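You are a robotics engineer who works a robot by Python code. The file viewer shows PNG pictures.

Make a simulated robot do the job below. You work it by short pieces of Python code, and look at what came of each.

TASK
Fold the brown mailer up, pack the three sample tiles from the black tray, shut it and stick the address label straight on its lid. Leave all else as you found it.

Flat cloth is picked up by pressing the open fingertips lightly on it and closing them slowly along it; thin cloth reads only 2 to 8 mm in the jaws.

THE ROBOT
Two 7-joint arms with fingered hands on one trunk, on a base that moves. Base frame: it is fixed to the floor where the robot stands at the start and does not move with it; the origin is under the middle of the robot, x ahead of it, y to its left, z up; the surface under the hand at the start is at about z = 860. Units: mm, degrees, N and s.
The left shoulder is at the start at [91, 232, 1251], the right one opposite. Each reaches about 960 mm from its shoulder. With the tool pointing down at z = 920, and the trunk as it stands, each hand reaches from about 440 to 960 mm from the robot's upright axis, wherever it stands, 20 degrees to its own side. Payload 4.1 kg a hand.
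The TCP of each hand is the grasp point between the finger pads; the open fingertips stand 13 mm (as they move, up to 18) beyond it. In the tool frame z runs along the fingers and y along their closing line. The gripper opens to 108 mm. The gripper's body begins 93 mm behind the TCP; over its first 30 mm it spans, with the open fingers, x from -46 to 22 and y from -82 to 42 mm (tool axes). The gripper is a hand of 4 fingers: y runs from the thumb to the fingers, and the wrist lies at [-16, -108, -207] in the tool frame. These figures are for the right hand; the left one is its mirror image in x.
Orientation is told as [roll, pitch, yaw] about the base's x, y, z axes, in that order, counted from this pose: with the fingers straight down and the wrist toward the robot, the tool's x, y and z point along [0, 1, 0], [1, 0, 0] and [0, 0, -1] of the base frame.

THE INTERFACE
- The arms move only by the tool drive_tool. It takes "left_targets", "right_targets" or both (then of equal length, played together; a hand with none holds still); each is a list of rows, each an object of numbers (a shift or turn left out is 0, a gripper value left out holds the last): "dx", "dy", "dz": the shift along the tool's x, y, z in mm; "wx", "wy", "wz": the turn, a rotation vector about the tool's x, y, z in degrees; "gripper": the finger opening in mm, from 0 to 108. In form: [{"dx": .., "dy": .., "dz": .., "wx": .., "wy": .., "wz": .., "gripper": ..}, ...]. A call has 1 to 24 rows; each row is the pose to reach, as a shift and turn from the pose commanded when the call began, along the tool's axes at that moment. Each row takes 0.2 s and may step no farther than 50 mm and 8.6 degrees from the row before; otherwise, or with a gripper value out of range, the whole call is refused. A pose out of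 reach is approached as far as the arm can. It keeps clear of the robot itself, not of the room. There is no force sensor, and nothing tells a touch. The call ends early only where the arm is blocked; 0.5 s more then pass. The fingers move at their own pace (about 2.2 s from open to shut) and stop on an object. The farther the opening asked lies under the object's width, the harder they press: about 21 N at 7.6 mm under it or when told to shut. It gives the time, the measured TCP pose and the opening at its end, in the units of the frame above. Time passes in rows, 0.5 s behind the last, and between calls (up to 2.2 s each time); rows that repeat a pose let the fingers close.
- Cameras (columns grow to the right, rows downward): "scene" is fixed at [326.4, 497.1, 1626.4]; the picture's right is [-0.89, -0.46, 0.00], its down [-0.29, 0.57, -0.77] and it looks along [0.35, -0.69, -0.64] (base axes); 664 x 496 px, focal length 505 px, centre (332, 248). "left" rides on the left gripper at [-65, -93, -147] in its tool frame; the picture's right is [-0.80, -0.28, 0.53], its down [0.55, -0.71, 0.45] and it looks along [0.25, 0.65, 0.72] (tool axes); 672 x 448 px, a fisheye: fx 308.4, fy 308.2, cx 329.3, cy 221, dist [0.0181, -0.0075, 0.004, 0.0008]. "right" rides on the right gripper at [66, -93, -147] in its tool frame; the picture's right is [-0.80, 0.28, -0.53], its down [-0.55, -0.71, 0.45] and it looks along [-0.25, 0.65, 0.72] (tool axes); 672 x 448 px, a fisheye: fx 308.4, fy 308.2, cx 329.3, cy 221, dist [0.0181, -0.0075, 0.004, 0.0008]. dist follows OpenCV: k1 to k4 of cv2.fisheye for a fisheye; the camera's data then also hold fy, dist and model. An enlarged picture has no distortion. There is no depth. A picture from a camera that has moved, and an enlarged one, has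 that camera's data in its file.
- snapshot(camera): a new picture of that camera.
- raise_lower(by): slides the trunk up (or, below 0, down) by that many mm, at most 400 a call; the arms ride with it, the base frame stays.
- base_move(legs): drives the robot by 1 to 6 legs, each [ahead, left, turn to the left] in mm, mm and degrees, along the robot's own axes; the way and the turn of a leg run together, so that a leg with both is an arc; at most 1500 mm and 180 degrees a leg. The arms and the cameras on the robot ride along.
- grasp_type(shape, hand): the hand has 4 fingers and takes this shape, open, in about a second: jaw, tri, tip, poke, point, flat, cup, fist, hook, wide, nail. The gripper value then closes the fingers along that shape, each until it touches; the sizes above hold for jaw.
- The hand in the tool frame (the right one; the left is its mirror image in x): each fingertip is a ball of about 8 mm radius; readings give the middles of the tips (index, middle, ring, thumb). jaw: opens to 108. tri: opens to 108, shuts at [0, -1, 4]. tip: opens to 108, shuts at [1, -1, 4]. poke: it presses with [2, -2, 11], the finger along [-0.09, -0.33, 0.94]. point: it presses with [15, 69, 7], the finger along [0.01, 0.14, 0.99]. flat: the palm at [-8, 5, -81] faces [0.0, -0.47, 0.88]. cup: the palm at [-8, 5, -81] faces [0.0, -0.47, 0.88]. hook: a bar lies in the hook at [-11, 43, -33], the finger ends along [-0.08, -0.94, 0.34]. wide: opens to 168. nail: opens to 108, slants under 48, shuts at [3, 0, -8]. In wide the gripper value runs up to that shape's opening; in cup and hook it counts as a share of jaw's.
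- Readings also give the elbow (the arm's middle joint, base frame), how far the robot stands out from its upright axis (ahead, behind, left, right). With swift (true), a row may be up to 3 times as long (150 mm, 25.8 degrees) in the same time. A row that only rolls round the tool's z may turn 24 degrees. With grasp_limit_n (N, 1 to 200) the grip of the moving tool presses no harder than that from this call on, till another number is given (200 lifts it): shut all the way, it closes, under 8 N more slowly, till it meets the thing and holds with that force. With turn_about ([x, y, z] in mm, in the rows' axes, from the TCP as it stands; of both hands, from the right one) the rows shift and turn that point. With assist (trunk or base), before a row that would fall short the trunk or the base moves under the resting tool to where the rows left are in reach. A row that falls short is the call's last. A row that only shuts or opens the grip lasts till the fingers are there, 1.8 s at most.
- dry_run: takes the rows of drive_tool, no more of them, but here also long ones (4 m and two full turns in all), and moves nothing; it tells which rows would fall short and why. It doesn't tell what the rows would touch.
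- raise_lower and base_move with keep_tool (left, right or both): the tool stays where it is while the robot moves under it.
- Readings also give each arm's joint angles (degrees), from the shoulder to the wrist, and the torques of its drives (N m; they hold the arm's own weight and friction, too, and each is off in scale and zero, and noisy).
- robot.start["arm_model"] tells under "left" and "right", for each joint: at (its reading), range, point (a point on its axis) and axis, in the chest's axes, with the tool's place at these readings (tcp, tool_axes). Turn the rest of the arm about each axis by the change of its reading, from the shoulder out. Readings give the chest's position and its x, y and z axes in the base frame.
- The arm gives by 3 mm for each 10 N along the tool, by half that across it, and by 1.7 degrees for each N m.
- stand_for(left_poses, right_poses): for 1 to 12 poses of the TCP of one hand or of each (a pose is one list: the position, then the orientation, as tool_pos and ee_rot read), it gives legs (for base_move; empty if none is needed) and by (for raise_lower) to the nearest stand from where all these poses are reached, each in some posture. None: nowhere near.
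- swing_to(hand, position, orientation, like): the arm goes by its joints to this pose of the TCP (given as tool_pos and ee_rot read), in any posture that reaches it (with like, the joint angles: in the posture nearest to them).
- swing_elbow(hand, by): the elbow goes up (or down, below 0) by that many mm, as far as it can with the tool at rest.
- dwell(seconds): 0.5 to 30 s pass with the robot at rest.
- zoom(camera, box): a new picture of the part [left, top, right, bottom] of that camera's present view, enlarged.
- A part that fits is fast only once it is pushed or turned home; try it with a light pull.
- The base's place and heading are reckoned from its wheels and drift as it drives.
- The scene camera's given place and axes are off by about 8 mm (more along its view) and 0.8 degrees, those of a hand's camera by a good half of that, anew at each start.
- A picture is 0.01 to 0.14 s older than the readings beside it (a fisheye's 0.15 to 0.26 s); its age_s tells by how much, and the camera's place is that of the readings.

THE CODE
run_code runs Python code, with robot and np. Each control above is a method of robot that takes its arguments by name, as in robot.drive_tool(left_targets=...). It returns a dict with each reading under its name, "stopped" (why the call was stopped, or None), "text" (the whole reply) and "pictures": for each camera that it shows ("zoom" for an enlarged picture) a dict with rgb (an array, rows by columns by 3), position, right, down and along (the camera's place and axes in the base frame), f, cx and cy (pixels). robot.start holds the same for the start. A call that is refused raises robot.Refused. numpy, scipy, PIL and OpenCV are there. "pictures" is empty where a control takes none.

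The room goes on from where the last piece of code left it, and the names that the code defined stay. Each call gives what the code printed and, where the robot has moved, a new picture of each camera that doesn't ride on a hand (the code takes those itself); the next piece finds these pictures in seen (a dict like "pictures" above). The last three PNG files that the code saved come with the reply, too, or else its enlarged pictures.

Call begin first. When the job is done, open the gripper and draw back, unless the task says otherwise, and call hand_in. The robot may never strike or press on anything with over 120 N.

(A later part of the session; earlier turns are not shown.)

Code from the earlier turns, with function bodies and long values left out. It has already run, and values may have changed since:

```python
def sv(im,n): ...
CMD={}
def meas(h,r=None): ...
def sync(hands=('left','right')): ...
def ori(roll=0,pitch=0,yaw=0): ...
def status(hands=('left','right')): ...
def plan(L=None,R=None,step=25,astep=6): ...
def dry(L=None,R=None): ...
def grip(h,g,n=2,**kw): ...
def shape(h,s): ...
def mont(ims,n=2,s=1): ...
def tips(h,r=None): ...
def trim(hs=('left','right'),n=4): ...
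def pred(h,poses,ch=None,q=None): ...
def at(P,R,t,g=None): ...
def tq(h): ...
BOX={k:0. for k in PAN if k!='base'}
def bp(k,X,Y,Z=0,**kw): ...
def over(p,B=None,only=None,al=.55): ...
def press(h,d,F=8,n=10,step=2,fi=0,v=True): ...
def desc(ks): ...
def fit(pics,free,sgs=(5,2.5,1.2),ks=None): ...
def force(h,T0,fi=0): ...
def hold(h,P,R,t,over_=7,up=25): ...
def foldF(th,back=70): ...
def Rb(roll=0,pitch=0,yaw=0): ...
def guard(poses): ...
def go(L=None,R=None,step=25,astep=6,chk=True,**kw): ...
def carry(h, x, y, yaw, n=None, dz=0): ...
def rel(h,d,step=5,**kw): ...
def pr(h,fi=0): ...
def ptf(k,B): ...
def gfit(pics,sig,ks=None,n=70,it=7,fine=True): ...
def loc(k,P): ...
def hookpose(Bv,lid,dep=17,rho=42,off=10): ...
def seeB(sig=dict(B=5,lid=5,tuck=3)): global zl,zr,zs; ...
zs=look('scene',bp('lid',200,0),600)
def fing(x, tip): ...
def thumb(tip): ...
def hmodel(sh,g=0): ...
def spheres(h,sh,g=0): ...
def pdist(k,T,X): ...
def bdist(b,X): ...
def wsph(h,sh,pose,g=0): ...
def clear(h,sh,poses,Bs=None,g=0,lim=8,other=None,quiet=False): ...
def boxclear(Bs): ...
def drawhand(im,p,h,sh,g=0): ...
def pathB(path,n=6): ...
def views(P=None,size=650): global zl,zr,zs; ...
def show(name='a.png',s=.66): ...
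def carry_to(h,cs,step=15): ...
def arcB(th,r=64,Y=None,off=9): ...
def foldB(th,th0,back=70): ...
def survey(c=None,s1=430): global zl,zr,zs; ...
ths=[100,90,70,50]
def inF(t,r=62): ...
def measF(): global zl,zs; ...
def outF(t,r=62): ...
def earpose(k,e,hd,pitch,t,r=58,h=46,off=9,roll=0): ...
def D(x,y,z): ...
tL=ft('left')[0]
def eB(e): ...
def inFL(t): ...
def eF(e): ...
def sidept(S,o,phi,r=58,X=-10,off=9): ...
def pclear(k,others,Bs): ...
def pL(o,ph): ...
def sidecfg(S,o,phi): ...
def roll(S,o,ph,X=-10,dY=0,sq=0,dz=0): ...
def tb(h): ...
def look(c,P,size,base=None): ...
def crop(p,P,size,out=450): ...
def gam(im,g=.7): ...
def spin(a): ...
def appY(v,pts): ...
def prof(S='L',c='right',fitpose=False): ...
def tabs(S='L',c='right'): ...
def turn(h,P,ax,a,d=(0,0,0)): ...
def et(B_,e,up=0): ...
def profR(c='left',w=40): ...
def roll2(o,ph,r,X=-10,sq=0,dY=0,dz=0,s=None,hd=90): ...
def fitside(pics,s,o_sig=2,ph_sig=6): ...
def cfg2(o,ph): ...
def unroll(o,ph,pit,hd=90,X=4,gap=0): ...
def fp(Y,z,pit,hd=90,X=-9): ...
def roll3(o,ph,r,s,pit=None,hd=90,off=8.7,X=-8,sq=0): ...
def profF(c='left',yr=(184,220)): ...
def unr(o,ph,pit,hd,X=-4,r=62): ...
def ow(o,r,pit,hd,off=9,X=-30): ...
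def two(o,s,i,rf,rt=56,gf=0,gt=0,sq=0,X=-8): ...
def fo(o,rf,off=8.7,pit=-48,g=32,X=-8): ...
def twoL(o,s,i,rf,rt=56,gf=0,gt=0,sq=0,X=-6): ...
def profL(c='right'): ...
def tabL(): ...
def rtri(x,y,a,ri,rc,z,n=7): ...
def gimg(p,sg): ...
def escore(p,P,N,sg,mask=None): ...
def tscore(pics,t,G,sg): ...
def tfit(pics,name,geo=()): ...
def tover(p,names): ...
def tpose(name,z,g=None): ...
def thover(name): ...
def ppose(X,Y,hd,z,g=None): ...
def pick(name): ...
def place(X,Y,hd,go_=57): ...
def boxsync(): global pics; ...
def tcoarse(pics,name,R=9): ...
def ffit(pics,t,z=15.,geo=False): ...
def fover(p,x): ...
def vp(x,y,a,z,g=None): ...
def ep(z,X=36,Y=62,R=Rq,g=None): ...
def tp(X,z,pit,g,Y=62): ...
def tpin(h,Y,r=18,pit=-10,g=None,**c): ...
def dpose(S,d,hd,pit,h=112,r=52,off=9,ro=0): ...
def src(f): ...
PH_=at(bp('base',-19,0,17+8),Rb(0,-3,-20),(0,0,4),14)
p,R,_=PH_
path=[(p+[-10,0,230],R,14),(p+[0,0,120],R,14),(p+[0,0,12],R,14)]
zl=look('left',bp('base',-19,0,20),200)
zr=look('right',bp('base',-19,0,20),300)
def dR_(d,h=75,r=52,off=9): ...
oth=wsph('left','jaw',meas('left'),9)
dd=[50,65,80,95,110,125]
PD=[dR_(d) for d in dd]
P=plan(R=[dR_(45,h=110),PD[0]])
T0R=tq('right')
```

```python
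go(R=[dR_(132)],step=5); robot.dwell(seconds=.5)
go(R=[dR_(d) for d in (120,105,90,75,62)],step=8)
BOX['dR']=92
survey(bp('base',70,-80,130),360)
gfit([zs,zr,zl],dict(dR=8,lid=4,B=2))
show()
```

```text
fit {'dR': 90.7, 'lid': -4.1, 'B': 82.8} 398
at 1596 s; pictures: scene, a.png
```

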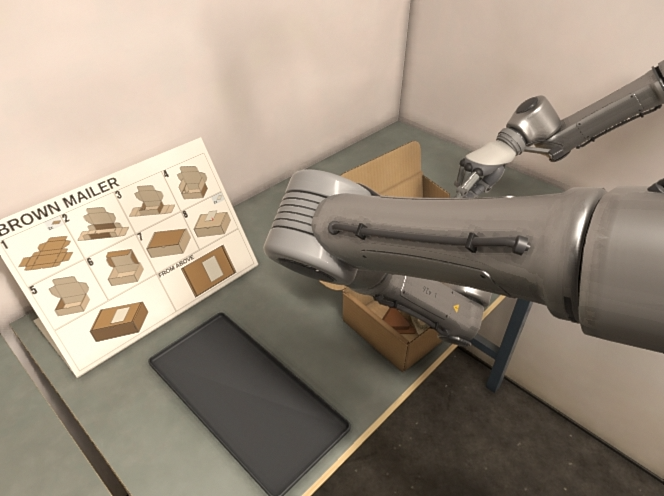

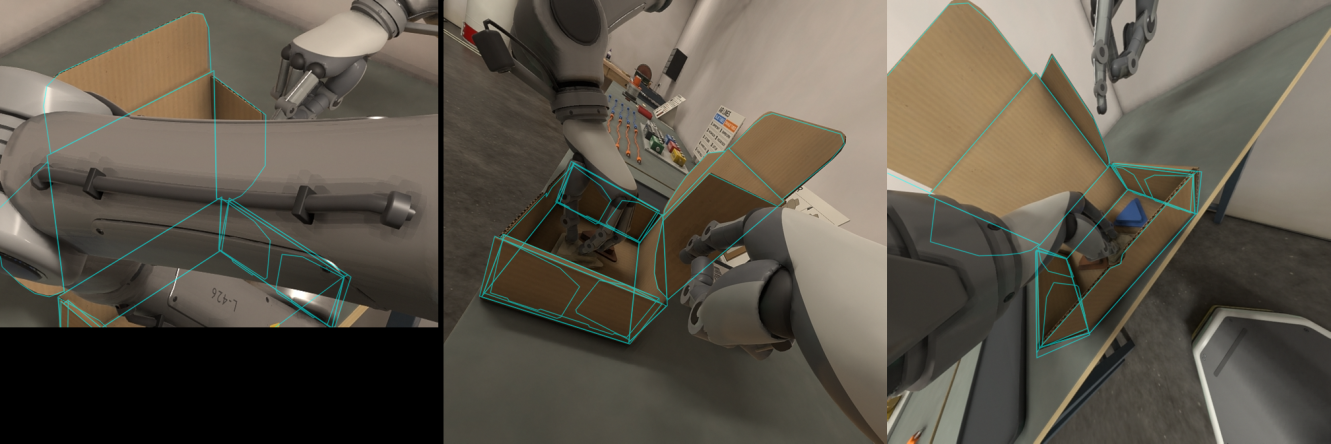

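```python
go(R=[dR_(d) for d in (80,95,110,125,136)],step=7); robot.dwell(seconds=.5)
go(R=[dR_(d) for d in (120,105,90,75,62)],step=8)
survey(bp('base',70,-80,130),360)
gfit([zs,zr,zl],dict(dR=5,lid=3,B=2))
show()
```

```text
fit {'dR': 96.4, 'lid': -2.9, 'B': 81.8} 426
at 1603 s; pictures: scene, a.png
```

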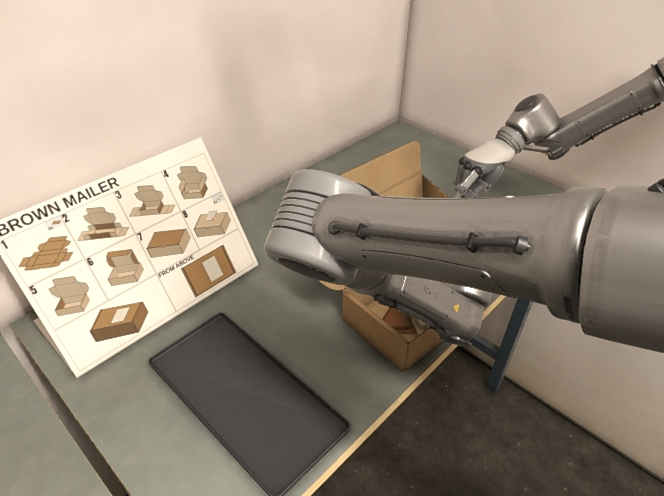

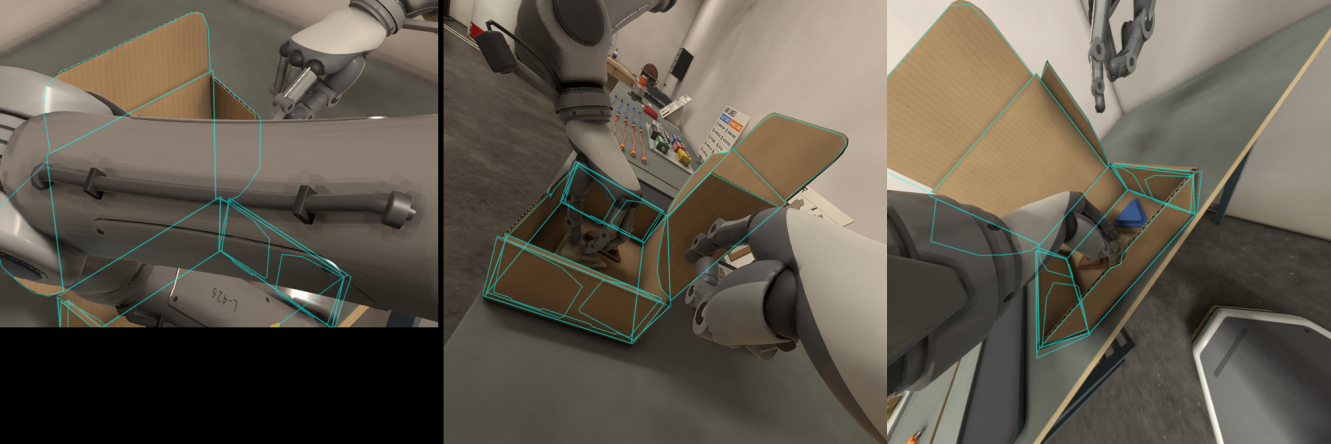

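```python
def dL_(d,h=60,r=48,off=9,hd=None): return dpose('L',d,np.interp(d,[0,60,135],[84,78,58]) if hd is None else hd,-20,h=h,r=r,off=off,ro=np.interp(d,[0,135],[8,0]))
PHR=at(bp('base',-20,-2,17+8),Rb(0,-3,20),(0,0,4),9)
oth=wsph('right','jaw',PHR,9)
dd=[-15,0,15,30,45,60,80,100,120,136]
PD=[dL_(d,h=np.interp(d,[0,60,100],[52,58,75]),r=np.interp(d,[0,100],[46,52])) for d in dd]
pred('left',[(PD[0][0]+[0,0,120],PD[0][1])]+PD)
clear('left','point',PD,[dict(dL=max(d,0)) for d in dd],lim=15,other=oth)
pred('right',[(PHR[0]+[0,0,200],PHR[1]),PHR]); clear('right','jaw',[(PHR[0]+[0,0,k],PHR[1]) for k in (200,150,100,50,0)],g=9,lim=20)
# release left
rel('left',[0,0,16],step=4); sync(('left',)); rel('left',[0,0,100],step=20); 
status()
survey(bp('base',30,0,80),420); show()
```

```text
l [680. 161. 220.] [ -8. -20. -89.] e 0.0 q [62, 46, -86, 57, -23, 62, 81] m 53 elb [428. 454. 478.] wr [723. 333. 374.]
l [680. 161. 100.] [ -8. -20. -89.] e 0.0 q [57, 33, -95, 36, -12, 67, 67] m 34 elb [430. 390. 409.] wr [723. 333. 254.]
l [669. 166. 103.] [ -8. -20. -89.] e 0.0 q [56, 36, -92, 41, -15, 64, 68] m 39 elb [423. 409. 413.] wr [712. 338. 256.]
l [656. 169. 107.] [ -7. -20. -88.] e 0.0 q [54, 41, -89, 50, -18, 58, 69] m 48 elb [410. 439. 418.] wr [691. 342. 261.]
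l [642. 169. 111.] [ -6. -20. -86.] e 0.0 q [53, 45, -88, 58, -19, 52, 71] m 56 elb [398. 462. 424.] wr [669. 342. 265.]
l [629. 165. 115.] [ -5. -20. -85.] e 0.0 q [51, 48, -87, 65, -20, 47, 72] m 60 elb [387. 480. 428.] wr [648. 339. 270.]
l [616. 158. 118.] [ -4. -20. -83.] e 0.0 q [51, 50, -87, 72, -21, 41, 73] m 60 elb [378. 492. 432.] wr [628. 333. 274.]
l [601. 144. 129.] [ -3. -20. -78.] e 0.0 q [50, 54, -88, 83, -18, 28, 74] m 59 elb [367. 512. 444.] wr [592. 319. 285.]
l [590. 127. 138.] [ -2. -20. -72.] e 0.0 q [52, 56, -93, 93, -7, 14, 67] m 51 elb [367. 520. 459.] wr [561. 298. 295.]
l [586. 108. 138.] [ -1. -20. -67.] e 0.0 q [50, 55, -91, 103, 17, -1, 44] m 41 elb [360. 521. 448.] wr [537. 274. 295.]
l [587.  94. 137.] [  0. -20. -63.] e 0.0 q [41, 52, -78, 108, 30, -13, 27] m 36 elb [335. 517. 405.] wr [523. 255. 294.]
l point dL/i2 -4@1; dL/i1 -4@1; dL/i3 -2@1; dL/t3 11@1
r [510. -49. 230.] [-0. -3. 15.] e 0.0 q [31, 35, -61, 134, 9, -93, 64] m 10 elb [ 305. -397.  308.] wr [399. -95. 431.]
r [510. -49.  30.] [-0. -3. 15.] e 0.0 q [11, 26, -59, 106, -9, -64, 55] m 38 elb [ 185. -355.  230.] wr [399. -95. 231.]
r jaw F/t1 13@4; F/t2 15@4; base/t3 16@4; base/i3 17@4; base/m3 17@4; table/t3 18@4; table/i3 19@4; table/m3 19@4
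L [509.6 -47.3 137.7] [  0.2  -2.9 -24.9] w 8.7 jaw err [-0.8 -1.3 -0.1] [-0.1  0.  -0. ] elb [495. 291. 525.] q [81, 24, -121, 116, 12, -67, 122]
R [ 579.  -266.5  135.1] [  3.9 -19.7  72.4] w 103.7 point err [ 2.6  0.7 -0.4] [-0.4 -0.3 -0.1] elb [ 290. -537.  479.] q [44, 68, -86, 82, -11, 39, 64]
at 1607 s; pictures: scene, a.png
```

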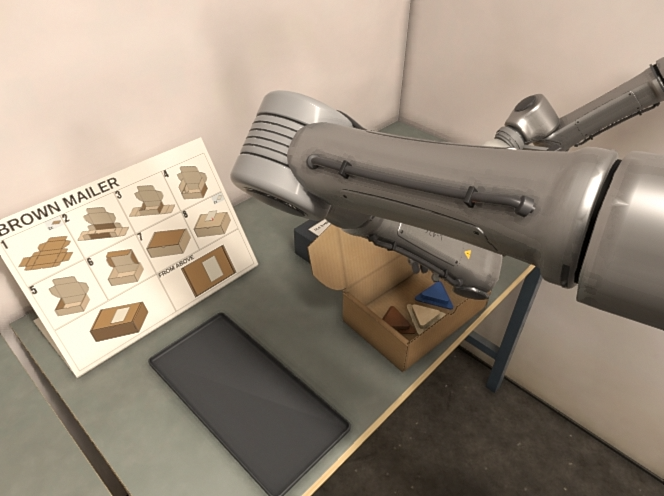

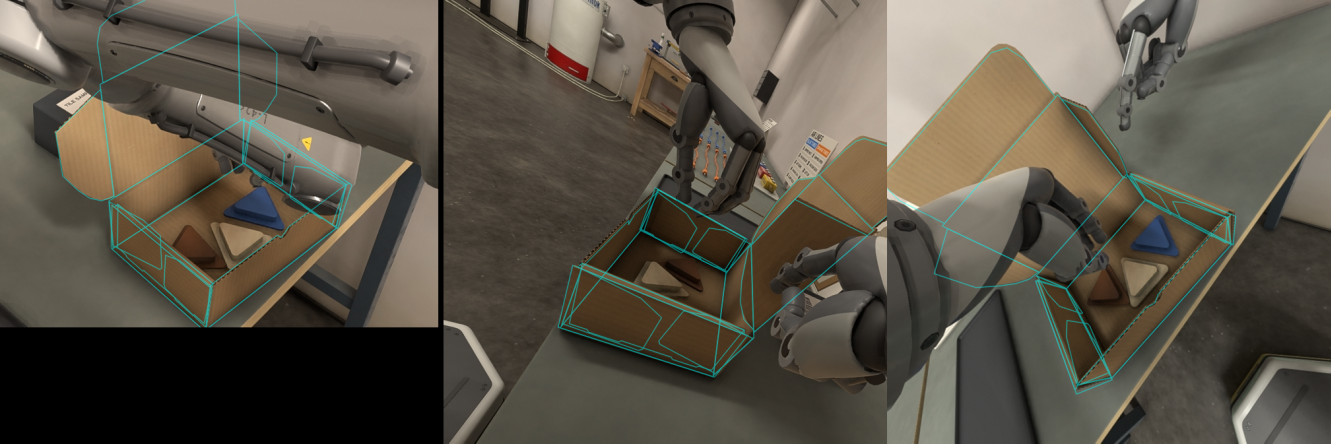

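```python
pathL=[((520,60,170),ori(0,-10,-35)),((560,200,190),ori(-4,-20,-70))]
P=plan(L=pathL); clear('left','jaw',P['left'],g=9,lim=20)
pathR=[((520,-290,170),ori(0,-15,50)),((480,-230,200),ori(0,-10,30))]
P=plan(R=pathR); clear('right','point',P['right'],lim=20)
go(L=pathL,R=pathR)
shape('left','point'); shape('right','jaw'); grip('right',9,n=3)
status()
p,R,_=PHR
path=[(p+[-10,0,150],R,9),(p+[0,0,80],R,9),(p+[0,0,12],R,9)]
P=plan(R=path); clear('right','jaw',P['right'],g=9,lim=14,other=wsph('left','point',CMD['left']))
go(R=path); trim('right'); status(('right',)); print([loc('base',t).round(1) for t in tips('right')])
survey(bp('base',0,0,40),330); show()
```

```text
l jaw clear
r point clear
L [562.7 200.6 187.7] [ -4.  -20.2 -70. ] w 103.7 point err [ 2.7  0.6 -2.3] [-0.2 -0.1 -0. ] elb [282. 574. 443.] q [34, 64, -63, 95, -46, 30, 100]
R [ 480.1 -230.4  202. ] [ -0.1 -10.2  29.9] w 8.1 jaw err [ 0.1 -0.4  2. ] [ 0.  -0.2 -0.1] elb [ 198. -584.  504.] q [27, 80, -75, 134, -6, -36, 76]
r jaw clear
trim right [ 2.9  0.7 -0.9] [-0.07 -0.12 -0.17]
R [512.1 -48.6  41.5] [-0.1 -3.1 14.7] w 7.9 jaw err [-0.7 -0.3  0.4] [-0.  0. -0.] elb [ 308. -408.  313.] q [33, 38, -86, 110, -6, -66, 85]
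[array([-8.6, 10.4, 35.7]), array([-3.3, -7.4, 37.8]), array([  3.9, -22. ,  40.9]), array([-30.7,  -6.3,  36.2])]
at 1621 s; pictures: scene, a.png
```

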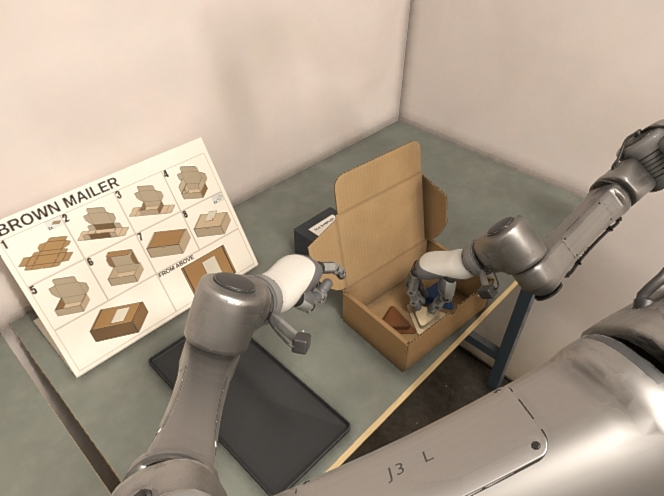

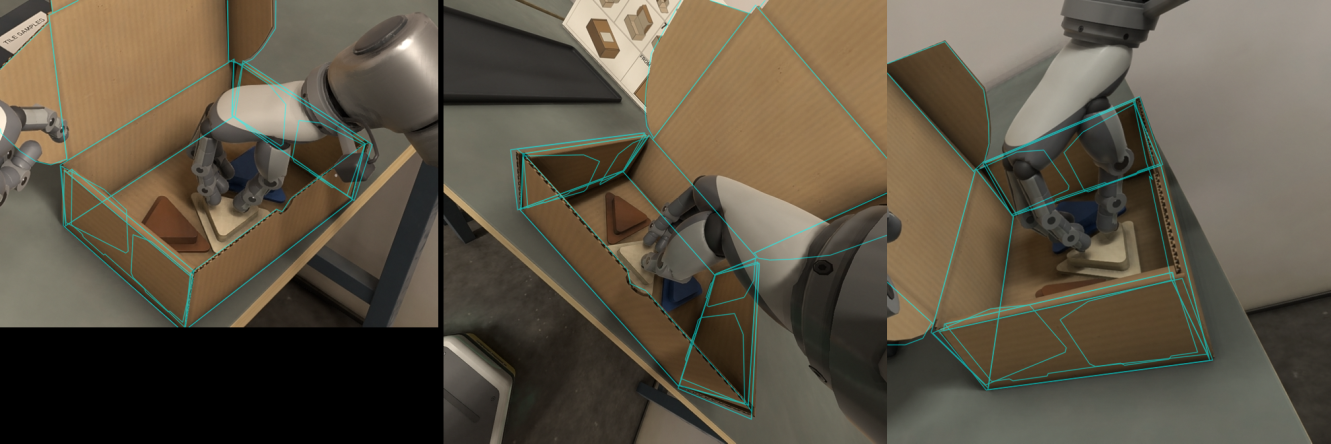

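```python
rel('right',[-3,0,-7])
T0R=tq('right')
press('right',[0,0,-1],F=26,n=9,step=2,fi=1)
def dL2(d): return dL_(d,h=np.interp(d,[0,60,100],[55,58,75]),r=np.interp(d,[0,100],[48,52]),hd=np.interp(d,[-15,0,60,135],[92,92,78,58]))
s0=dL2(-18)
path=[(s0[0]+[-20,40,70],s0[1]),(s0[0]+[0,30,20],s0[1]),s0]
oth=wsph('right','jaw',meas('right'),9)
P=plan(L=path); clear('left','point',P['left'],lim=14,other=oth); pred('left',path)
dd=[-15,0,15,30,45,60,80,100,120,136]
clear('left','point',[dL2(d) for d in dd],[dict(dL=max(d,0)) for d in dd],lim=15,other=oth)
sv(over(look('scene',bp('base',0,0,40),400)),'a.png')
```

```text
0 tip [523.2 -54.4  29.4] [-10.5  11.7   3.4] F [-0.3  0.4  1.7] e [-0.7  1.   0. ]
1 tip [522.5 -54.8  28.8] [-10.5  11.7   3.4] F [-1.4 -0.6  6.3] e [-1.4  0.6  1.4]
2 tip [522.7 -54.6  28.6] [-10.5  11.7   3.4] F [-3.  -2.1 12.2] e [-1.2  0.9  3.2]
3 tip [521.6 -55.1  29.4] [-10.5  11.7   3.4] F [-1.9 -0.5 13.2] e [-2.3  0.4  6.1]
4 tip [522.  -54.7  29.3] [-10.5  11.7   3.4] F [-2.  -1.7 17.4] e [-2.   0.7  8. ]
5 tip [522.9 -55.4  28.8] [-10.5  11.7   3.4] F [-3.4 -3.6 22. ] e [-1.   0.   9.5]
6 tip [522.1 -54.6  27.7] [-10.5  11.7   3.4] F [-2.6 -3.6 25.3] e [-1.8  0.8 10.4]
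7 tip [522.3 -54.5  27.9] [-10.5  11.7   3.4] F [-4.7 -2.8 31.2] e [-1.6  0.9 12.7]
l point dL/i3 1@6; dL/i2 4@6; dL/i1 13@9
l [673. 199. 173.] [ -8. -20. -97.] e 0.0 q [61, 39, -91, 39, -20, 76, 69] m 37 elb [432. 421. 451.] wr [738. 363. 326.]
l [693. 189. 123.] [ -8. -20. -97.] e 0.6 q [65, 24, -147, 17, 37, 86, 55] m 0 elb [447. 337. 419.] wr [757. 353. 277.]
l [693. 159. 103.] [ -8. -20. -97.] e 3.9 q [64, 21, -147, 17, 37, 83, 55] m 0 elb [445. 320. 408.] wr [752. 323. 259.]
l point dL/i2 -2@1; dL/i3 -1@1; dL/i1 -0@1
at 1627 s; pictures: scene, a.png
```

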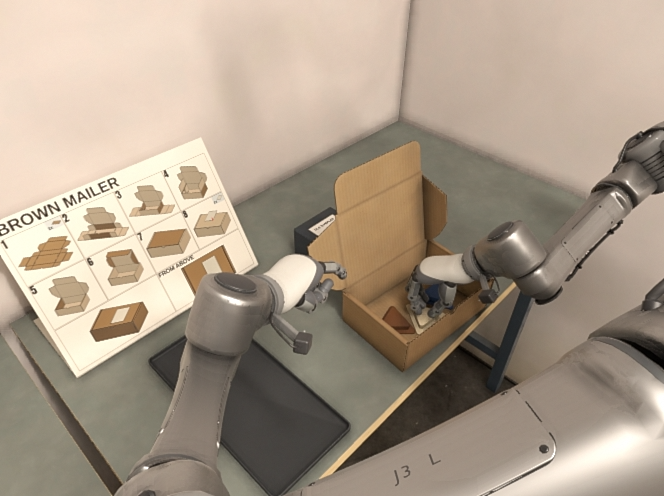

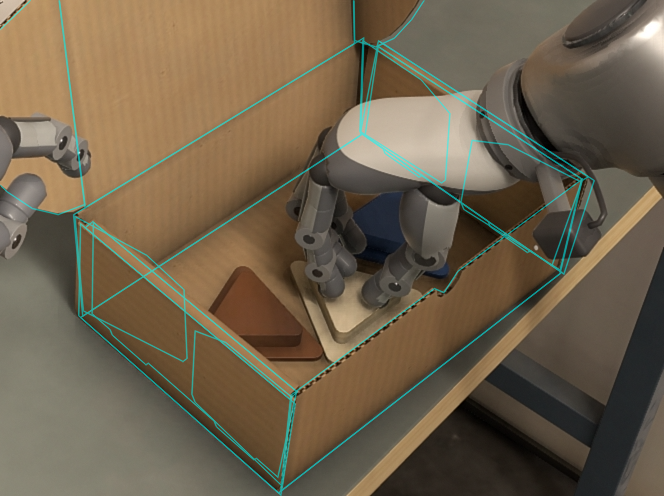

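```python
def dL2(d): return dL_(d,h=np.interp(d,[0,60,100],[58,58,75]),r=np.interp(d,[0,100],[50,52]))
s0=dL2(-16)
path=[(s0[0]+[-60,75,60],s0[1]),(s0[0]+[-5,55,30],s0[1]),s0]
P=plan(L=path); clear('left','point',P['left'],lim=14,other=oth); pred('left',path)
go(L=path); trim('left'); status(('left',)); T0L=tq('left')
for d in [0,15,30,45,60]:
    go(L=[dL2(d)],step=6); print(d,force('left',T0L).round(1),(meas('left')[0]-CMD['left'][0]).round(1))
BOX['dL']=45
survey(bp('base',70,80,130),400)
gfit([zs,zr,zl],dict(dL=15,lid=8,B=2,x=2,y=2,yaw=1))
show()
```

```text
l point dL/i2 6@8; dL/i3 6@8; dL/i1 9@9
l [624. 239. 166.] [ -8. -20. -89.] e 0.0 q [52, 53, -83, 61, -25, 63, 74] m 52 elb [375. 507. 456.] wr [666. 411. 319.]
l [679. 219. 136.] [ -8. -20. -89.] e 0.0 q [57, 40, -91, 38, -16, 71, 68] m 36 elb [418. 430. 431.] wr [721. 391. 289.]
l [684. 164. 106.] [ -8. -20. -89.] e 0.0 q [58, 32, -97, 33, -10, 68, 66] m 31 elb [429. 384. 412.] wr [726. 336. 259.]
trim left [ 0.9 -1.6 -1.4] [ 0.   -0.09 -0.03]
L [684.6 162.8 105.1] [ -7.9 -20.  -89.2] w 103.7 point err [0.  0.1 0.6] [-0. -0.  0.] elb [421. 381. 385.] q [52, 31, -71, 31, -36, 72, 73]
0 [ 0.4 -0.1  0.9] [ 0.2  3.4 -2.3]
15 [ 2.  -1.1  0.2] [ 0.7  0.4 -0.4]
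30 [ 3.6 -2.5 -0.8] [-1.1  0.7 -2.4]
45 [ 6.4 -1.7 -1.3] [-2.9 -0.3  0.9]
60 [ 7.4 -2.4 -0.6] [ 0.3  0.6 -0.4]
fit {'dL': 11.2, 'lid': 13.8, 'B': 90.1, 'x': 531.5, 'y': -48.2, 'yaw': -4.5} 1247
at 1638 s; pictures: scene, a.png
```

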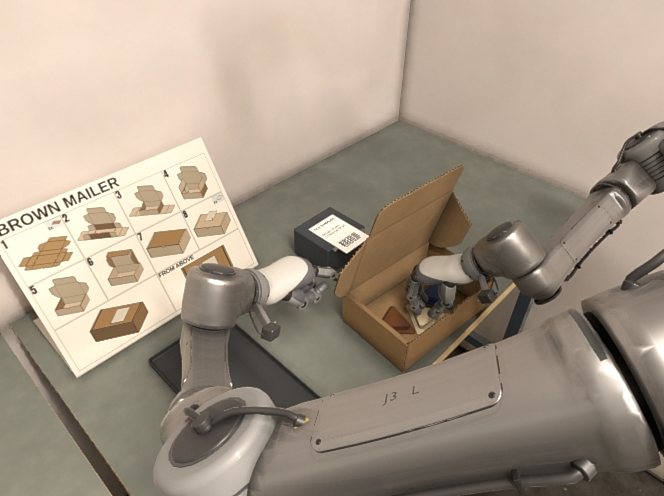

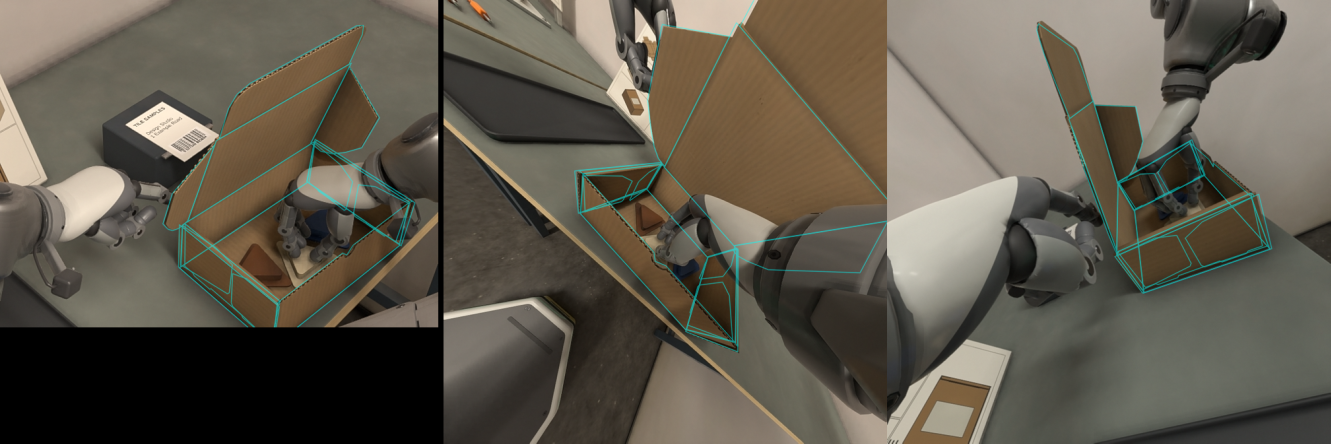

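```python
print(loc('dL',tips('left')[0]).round(1))
def dL3(d,h=54,r=52,off=9,**kw):
    hd=np.interp(d,[0,60,135],[84,78,58]); ro=np.interp(d,[0,135],[8,0])
    return at(bp('dL',159.7+h,115.5+r,-off,dL=d,**kw),Rb(-ro,-20,-hd),tL)
go(L=[dL3(11,r=40,off=14),dL3(11,off=14)],step=6)
for d in [20,30,40]:
    go(L=[dL3(d,lid=10)],step=5); print(d,force('left',T0L).round(1),(meas('left')[0]-CMD['left'][0]).round(1))
BOX['dL']=30
survey(bp('base',70,80,130),400)
gfit([zs,zr,zl],dict(dL=15,lid=8,B=3))
print(loc('dL',tips('left')[0]).round(1))
show()
```

```text
[226.3 147.   -6.6]
20 [ 6.3 -2.7  0.7] [-1.4  2.1 -1.4]
30 [ 7.3 -2.6  0.1] [-0.6  1.7 -1. ]
40 [ 8.4 -3.9 -1.3] [-1.1  2.6 -0.9]
fit {'dL': 33.7, 'lid': 12.5, 'B': 90.2} 472
[213.2 171.5  -5.8]
at 1643 s; pictures: scene, a.png
```

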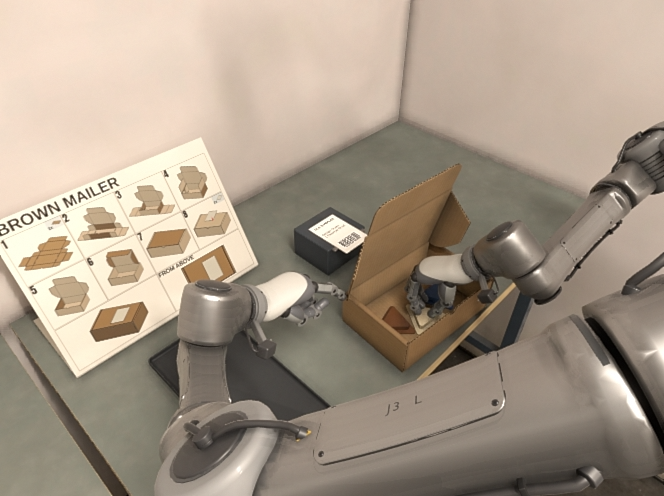

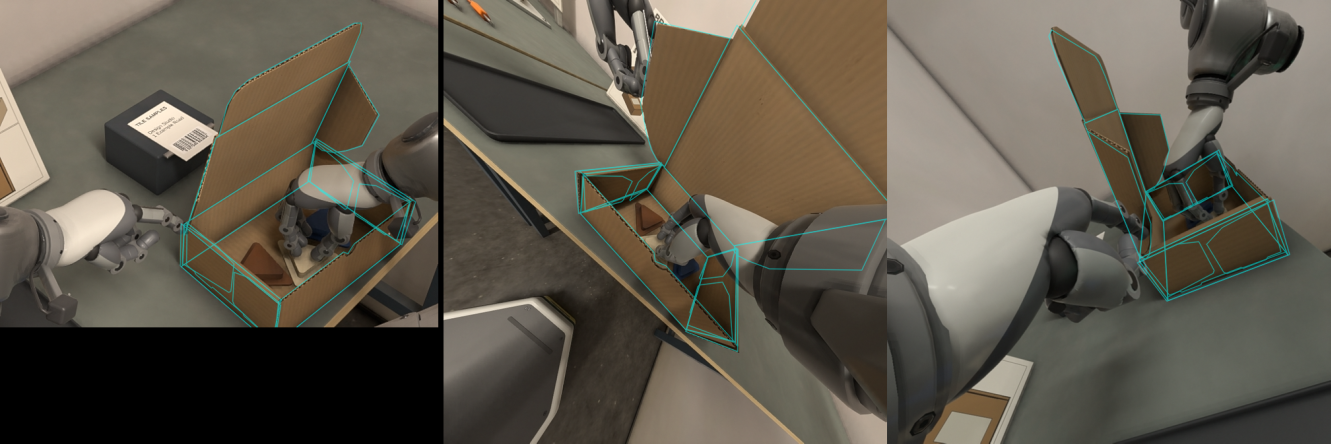

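```python
for d,l in [(48,11),(60,10),(72,8),(84,6),(95,4)]:
    go(L=[dL3(d,h=np.interp(d,[40,95],[56,68]),r=49,off=7,lid=l,B=np.interp(d,[50,95],[90,86]))],step=5); print(d,force('left',T0L).round(1),(meas('left')[0]-CMD['left'][0]).round(1))
BOX.update(dL=88,lid=5,B=87)
survey(bp('base',70,80,130),400)
gfit([zs,zr,zl],dict(dL=12,lid=6,B=3))
print(loc('dL',tips('left')[0]).round(1))
show()
```

```text
48 [ 7.1 -2.6 -1.4] [ 0.3  2.9 -0.3]
60 [ 7.6 -2.8 -2.2] [-0.3  1.1 -1. ]
72 [ 6.8 -1.6 -1.1] [0.4 1.6 1.2]
84 [ 7.7 -3.6 -3.1] [0.7 1.7 1.3]
95 [ 5.9 -2.7 -0.3] [0.2 3.2 0.6]
fit {'dL': 95.3, 'lid': 1.4, 'B': 88.0} 492
[228.  163.6 -10.9]
at 1648 s; pictures: scene, a.png
```

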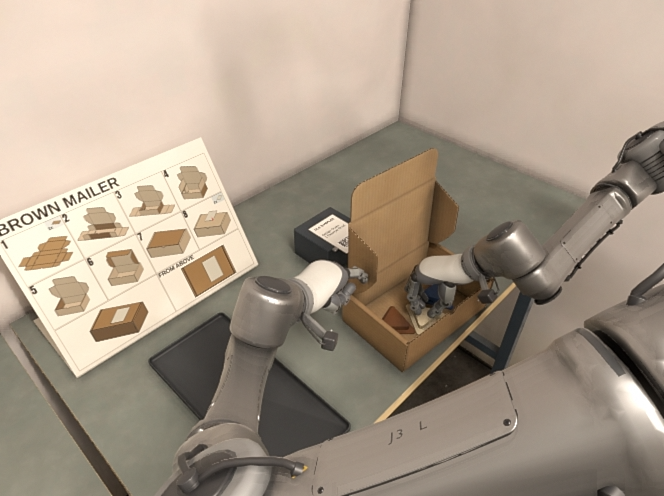

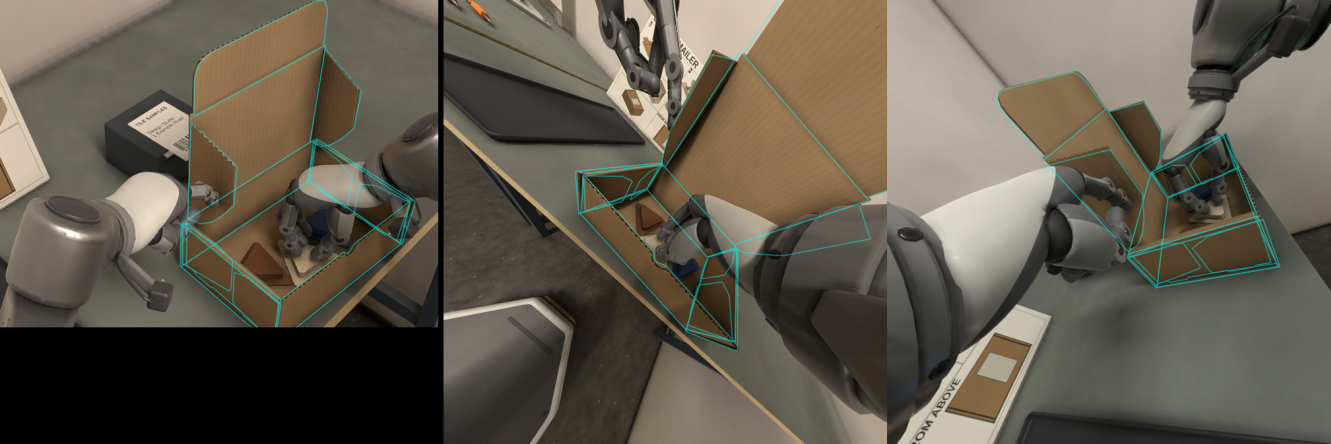

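```python
cf=lambda d: dict(lid=np.interp(d,[95,133],[1,-2]),B=np.interp(d,[95,133],[87,82]))
for d in [105,115,125,133]:
    go(L=[dL3(d,h=72,r=51,off=9,**cf(d))],step=5); print(d,force('left',T0L).round(1),(meas('left')[0]-CMD['left'][0]).round(1))
BOX.update(dL=132,**cf(133))
survey(bp('base',70,80,130),400)
gfit([zs,zr,zl],dict(dL=6,lid=4,B=3))
go(L=[dL3(d,h=72,r=51,off=9,**cf(d)) for d in (120,105,90,75,62)],step=8)
BOX.update(dL=92)
survey(bp('base',70,80,130),400)
gfit([zs,zr,zl],dict(dL=8,lid=4,B=3,dR=3))
show()
```

```text
105 [ 7.8 -5.1 -3. ] [-0.1  0.7  1.2]
115 [ 7.2 -3.9 -2.3] [-0.4  2.3  0.8]
125 [ 8.9 -4.2 -3.6] [-0.6  2.8 -0.3]
133 [ 6.8 -3.3 -2.1] [-1.4  1.3  0.6]
fit {'dL': 133.3, 'lid': 0.8, 'B': 81.1} 524
fit {'dL': 89.5, 'lid': 2.4, 'B': 81.9, 'dR': 97.0} 563
at 1656 s; pictures: scene, a.png
```

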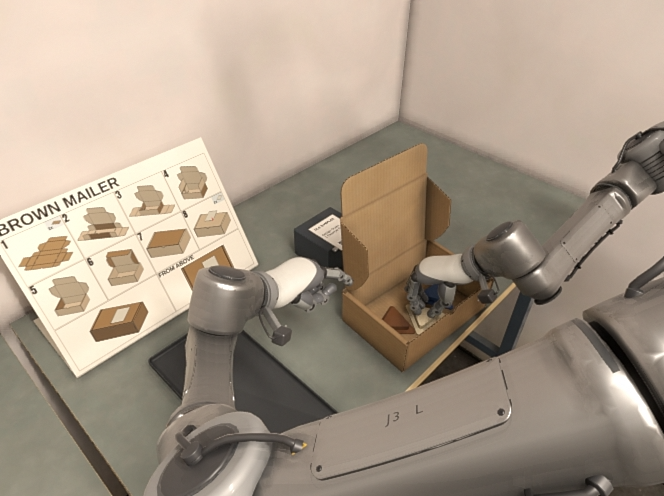

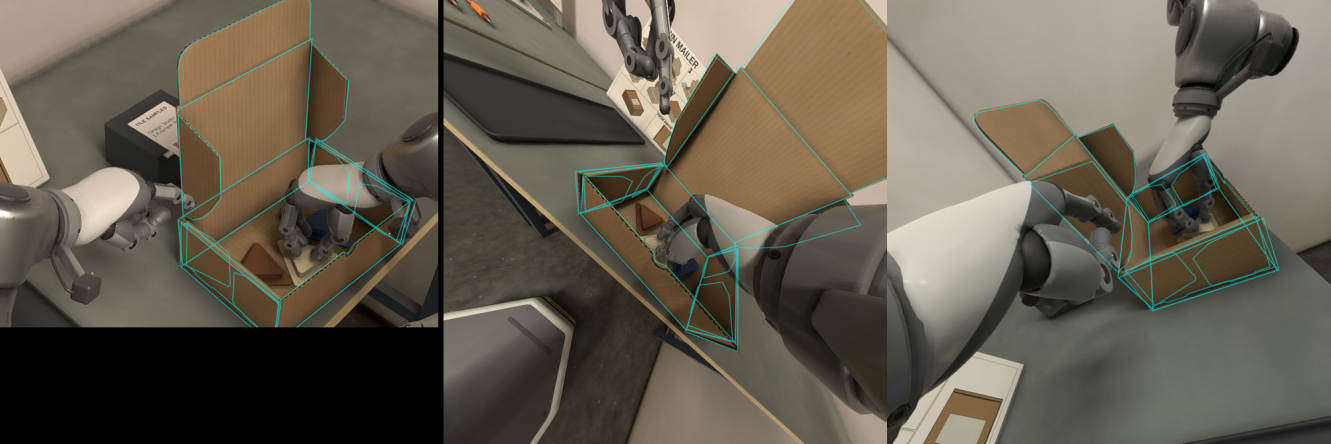

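```python
cf=lambda d: dict(lid=1,B=81.5)
go(L=[dL3(d,h=72,r=51,off=9,**cf(d)) for d in (80,95,110,125,137)],step=7); robot.dwell(seconds=.5)
go(L=[dL3(d,h=72,r=51,off=9,**cf(d)) for d in (120,105,90,75,62)],step=8)
survey(bp('base',70,80,130),400)
gfit([zs,zr,zl],dict(dL=5,lid=3,B=2,dR=3))
show()
```

```text
fit {'dL': 96.1, 'lid': 2.0, 'B': 81.6, 'dR': 96.3} 533
at 1662 s; pictures: scene, a.png
```

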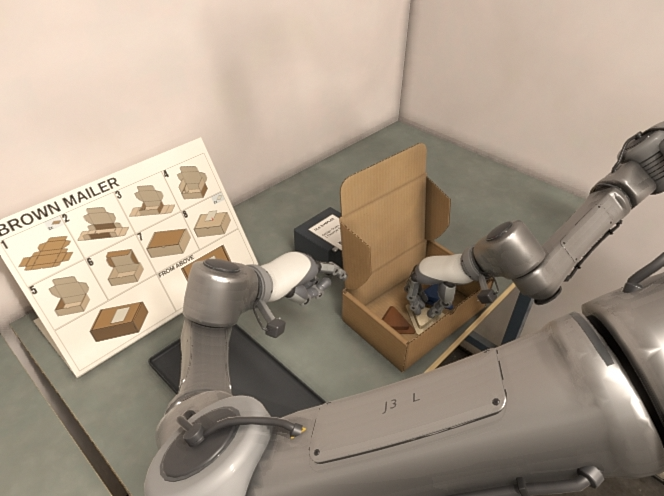

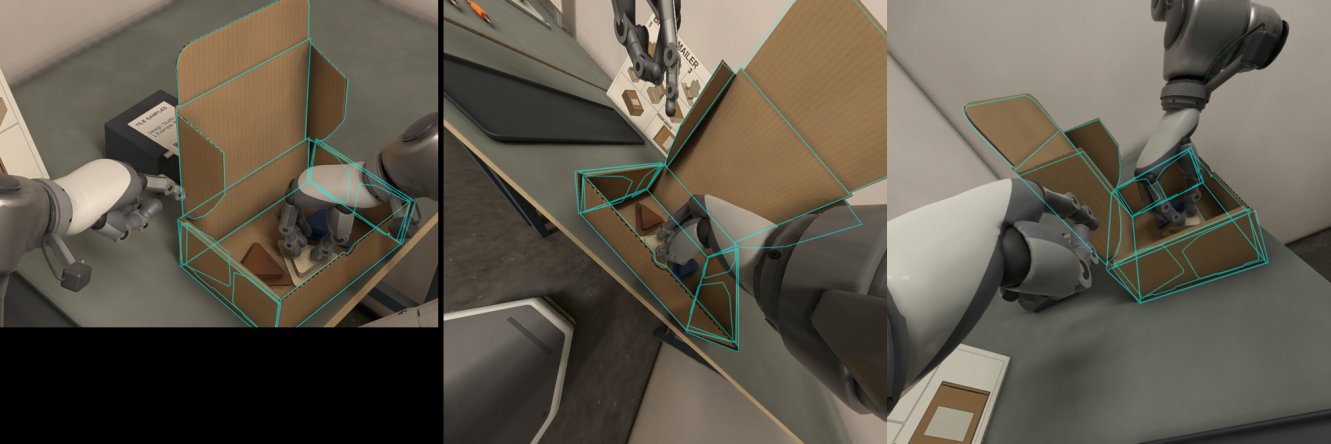

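```python
rel('right',[0,0,18],step=4); sync(('right',)); rel('right',[-5,0,100],step=20)
pathR=[((480,-130,190),ori(0,-10,25)),((500,-290,200),ori(0,-20,45))]
P=plan(R=pathR); clear('right','jaw',P['right'],g=9,lim=20); pred('right',pathR)
pathL=[((590,200,200),ori(0,-20,-70)),((540,170,340),ori(0,-20,-35))]
P=plan(L=pathL); clear('left','point',P['left'],lim=20); pred('left',pathL)
go(L=pathL,R=pathR); shape('left','jaw'); grip('left',45); status()
survey(bp('base',60,0,150),480)
gfit([zs,zr,zl],dict(lid=3,B=2,tuck=3,x=2,y=2,yaw=1,F=2))
show()
ths=[0,10,20,35,50,65,80,95]
PT=[tpin('left',0,r=54,pit=np.interp(t,[0,95],[-12,-72]),g=3,tuck=t,lid=np.interp(t,[0,20],[2,8]),B=np.interp(t,[0,20],[82,85])) for t in ths]
pred('left',PT)
clear('left','jaw',PT,[dict(tuck=t,lid=np.interp(t,[0,20],[2,8]),B=np.interp(t,[0,20],[82,85])) for t in ths],g=3,lim=10,other=wsph('right','jaw',CMD['right'],9))
```

```text
r jaw clear
r [ 480 -130  190] [  0. -10.  25.] e 0.0 q [14, 52, -57, 137, 1, -64, 55] m 7 elb [ 191. -496.  334.] wr [ 358. -205.  375.]
r [ 500 -290  200] [ -0. -20.  45.] e 0.0 q [8, 82, -52, 119, 0, 0, 58] m 25 elb [ 135. -589.  506.] wr [ 389. -423.  357.]
l point clear
l [590 200 200] [  0. -20. -70.] e 0.0 q [49, 68, -85, 99, -20, 18, 79] m 45 elb [323. 574. 499.] wr [546. 368. 357.]
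l [540 170 340] [  0. -20. -35.] e 0.0 q [34, 68, -56, 144, 16, -53, 60] m 0 elb [273. 592. 463.] wr [408. 282. 497.]
Traceback (most recent call last):
  File "code231", line 6, in <module>
    go(L=pathL,R=pathR); shape('left','jaw'); grip('left',45); status()
    ~~^^^^^^^^^^^^^^^^^
  File "code41", line 11, in go
    if R and chk and (len(P['right'])>1): guard(P['right'])
                                          ~~~~~^^^^^^^^^^^^
  File "code41", line 8, in guard
    if worst<ELB: raise RuntimeError('right elbow would reach y=%.0f'%worst)
                  ^^^^^^^^^^^^^^^^^^^^^^^^^^^^^^^^^^^^^^^^^^^^^^^^^^^^^^^^^^
RuntimeError: right elbow would reach y=-589
at 1666 s; pictures: scene
```

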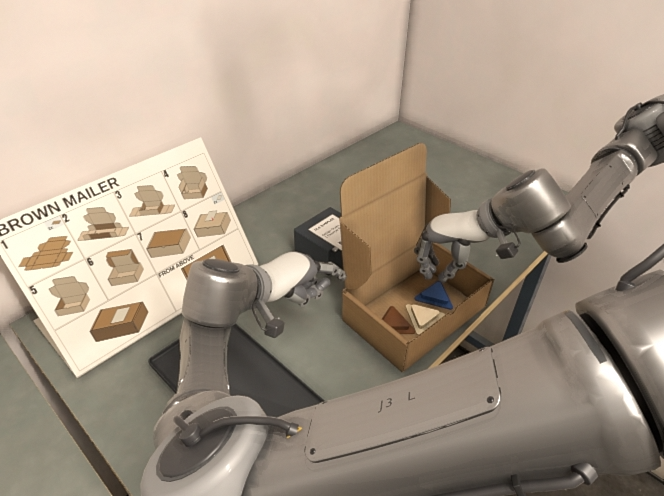

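```python
pathR=[((485,-140,170),ori(0,-10,20)),((520,-290,160),ori(0,-20,25))]
P=plan(R=pathR); clear('right','jaw',P['right'],g=9,lim=20); pred('right',pathR)
pathL=[((590,200,200),ori(0,-20,-70)),((600,150,330),ori(0,-18,-35))]
P=plan(L=pathL); clear('left','point',P['left'],lim=20); pred('left',pathL)
go(L=pathL,R=pathR); shape('left','jaw'); grip('left',45); status()
survey(bp('base',60,0,150),480)
gfit([zs,zr,zl],dict(lid=3,B=2,tuck=3,x=2,y=2,yaw=1,F=2))
show()
ths=[0,10,20,35,50,65,80,95]
cfT=lambda t: dict(tuck=t,lid=np.interp(t,[0,20],[2,8]),B=np.interp(t,[0,20],[82,85]))
PT=[tpin('left',0,r=54,pit=np.interp(t,[0,95],[-12,-72]),g=3,**cfT(t)) for t in ths]
pred('left',PT)
clear('left','jaw',PT,[cfT(t) for t in ths],g=3,lim=10,other=wsph('right','jaw',CMD['right'],9))
```

```text
r jaw clear
r [ 485 -140  170] [  0. -10.  20.] e 0.0 q [10, 49, -55, 134, -2, -65, 56] m 10 elb [ 172. -484.  314.] wr [ 357. -204.  355.]
r [ 520 -290  160] [  0. -20.  25.] e 0.0 q [-4, 65, -38, 121, 0, -23, 53] m 23 elb [  92. -553.  395.] wr [ 370. -378.  317.]
l point clear
l [590 200 200] [  0. -20. -70.] e 0.0 q [49, 68, -85, 99, -20, 18, 79] m 45 elb [323. 574. 499.] wr [546. 368. 357.]
l [600 150 330] [ -0. -18. -35.] e 0.0 q [38, 59, -53, 134, 25, -56, 51] m 10 elb [314. 554. 432.] wr [472. 259. 493.]
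L [600.  150.9 329.5] [ -0.1 -17.8 -35.1] w 44.8 jaw err [ 0.   0.9 -0.5] [ 0.   0.2 -0.2] elb [390. 502. 716.] q [103, 66, -137, 125, -25, -33, 133]
R [ 517.8 -288.9  158.2] [  0.4 -20.1  24.8] w 8.9 jaw err [-2.2  1.1 -1.8] [ 0.4  0.1 -0.1] elb [ 146. -583.  462.] q [10, 76, -58, 115, -36, -20, 100]
fit {'lid': 3.0, 'B': 80.7, 'tuck': -0.4, 'x': 531.6, 'y': -49.4, 'yaw': -4.9, 'F': 92.8} 1808
l [645. -59. 295.] [ -0. -12.  -5.] e 0.0 q [53, 16, -64, 106, 8, -95, 77] m 20 elb [430. 283. 366.] wr [498. -30. 475.]
l [616. -57. 296.] [ -0. -18.  -5.] e 0.0 q [36, 4, -53, 108, -16, -95, 57] m 20 elb [340. 232. 273.] wr [451. -26. 458.]
l [588. -54. 292.] [ -0. -25.  -5.] e 0.0 q [27, 1, -55, 111, -29, -90, 54] m 24 elb [288. 224. 241.] wr [406. -22. 435.]
l [576. -53. 285.] [ -0. -34.  -5.] e 0.0 q [19, 0, -56, 110, -43, -78, 55] m 23 elb [237. 229. 218.] wr [372. -19. 395.]
l [565. -52. 274.] [  0. -44.  -5.] e 0.0 q [13, 2, -58, 106, -57, -67, 63] m 25 elb [197. 242. 205.] wr [346. -17. 349.]
l [558. -52. 261.] [ -0. -53.  -5.] e 0.0 q [10, 5, -59, 101, -72, -61, 77] m 28 elb [183. 265. 201.] wr [330. -16. 299.]
l [554. -51. 247.] [ -0. -63.  -5.] e 0.0 q [12, 9, -63, 94, -85, -62, 94] m 32 elb [196. 289. 205.] wr [323. -15. 246.]
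l [554. -51. 232.] [  0. -72.  -5.] e 0.0 q [16, 11, -66, 85, -96, -68, 108] m 34 elb [219. 298. 212.] wr [326. -15. 193.]
l jaw tuck/t3 -4@7; tuck/r3 -3@0; tuck/m3 -2@7; tuck/i3 -2@7; tuck/r2 -0@0; tuck/m2 -0@0; tuck/i2 -0@0; tuck/t2 1@7
at 1673 s; pictures: scene, a.png
```

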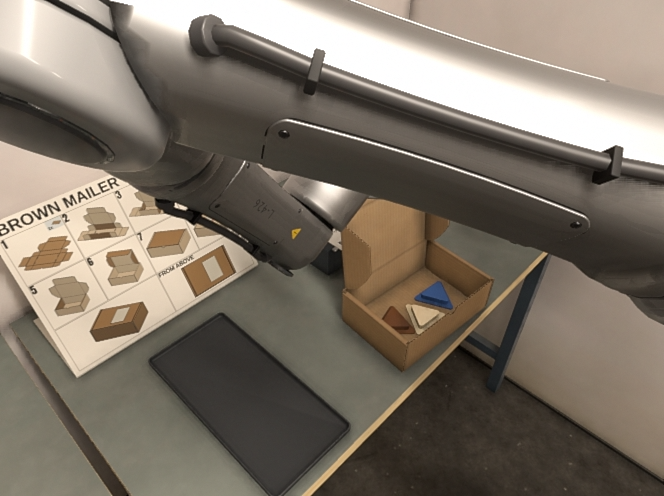

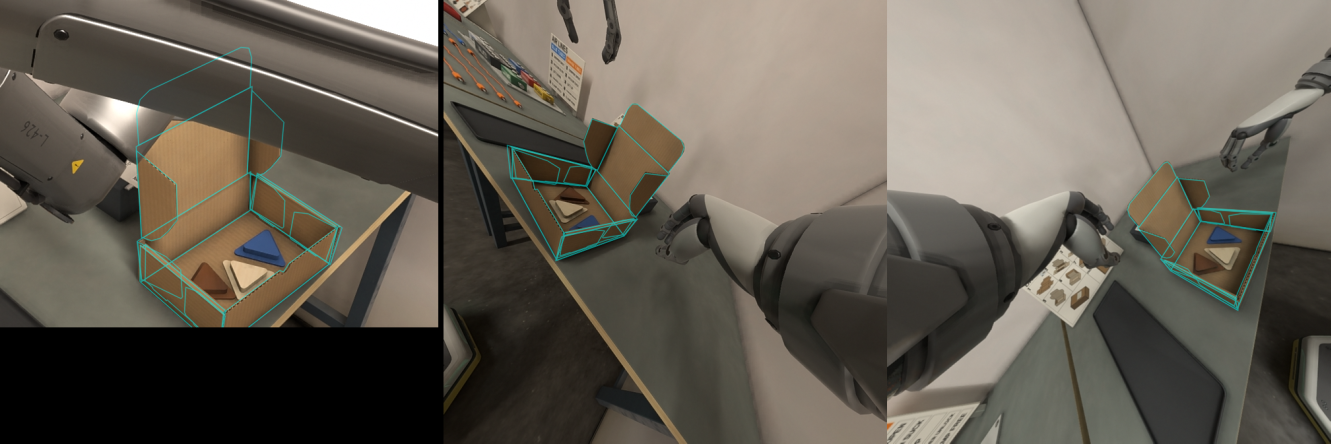

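```python
robot.swing_elbow(hand='left',by=-250); sync(('left',)); status(('left',))
YT=25
PT=[tpin('left',YT,r=54,pit=np.interp(t,[0,95],[-12,-75]),g=3,**cfT(t)) for t in ths]
p0=tpin('left',YT,r=54,pit=-12,g=45)
path=[(p0[0]+[0,30,50],p0[1],45),(p0[0]+[0,0,40],p0[1],45),p0]
P=plan(L=path); clear('left','jaw',P['left'],g=45,lim=12)
print(dry(L=path+PT)['text'][-500:])
go(L=path); trim('left'); status(('left',)); print([loc('tuck',t).round(1) for t in tips('left')])
survey(bp('base',90,0,220),380); show()
```

```text
L [600.  150.9 329.5] [ -0.1 -17.8 -35.1] w 44.8 jaw err [0. 0. 0.] [0. 0. 0.] elb [390. 502. 716.] q [103, 66, -137, 125, -25, -33, 133]
l jaw clear
every row is in reach
left fingertips at the last pose, as now bent (base frame): [[534.0, -194.0, 1121.0], [540.0, -177.0, 1121.0], [543.0, -160.0, 1123.0], [522.0, -178.0, 1063.0]]
trim left [0.2 0.3 0.5] [-0.21 -0.18 -0.02]
L [650.9 -34.4 294.3] [ -0.2 -12.2  -4.9] w 44.8 jaw err [ 0.4 -0.1 -0.9] [-0. -0. -0.] elb [448. 326. 406.] q [58, 24, -70, 111, 13, -93, 84]
[array([382.4,  17.4, -28.8]), array([382.5,  35.7, -29.6]), array([387.1,  52.6, -29.3]), array([364.6,  27.8,  28. ])]
at 1680 s; pictures: scene, a.png
```

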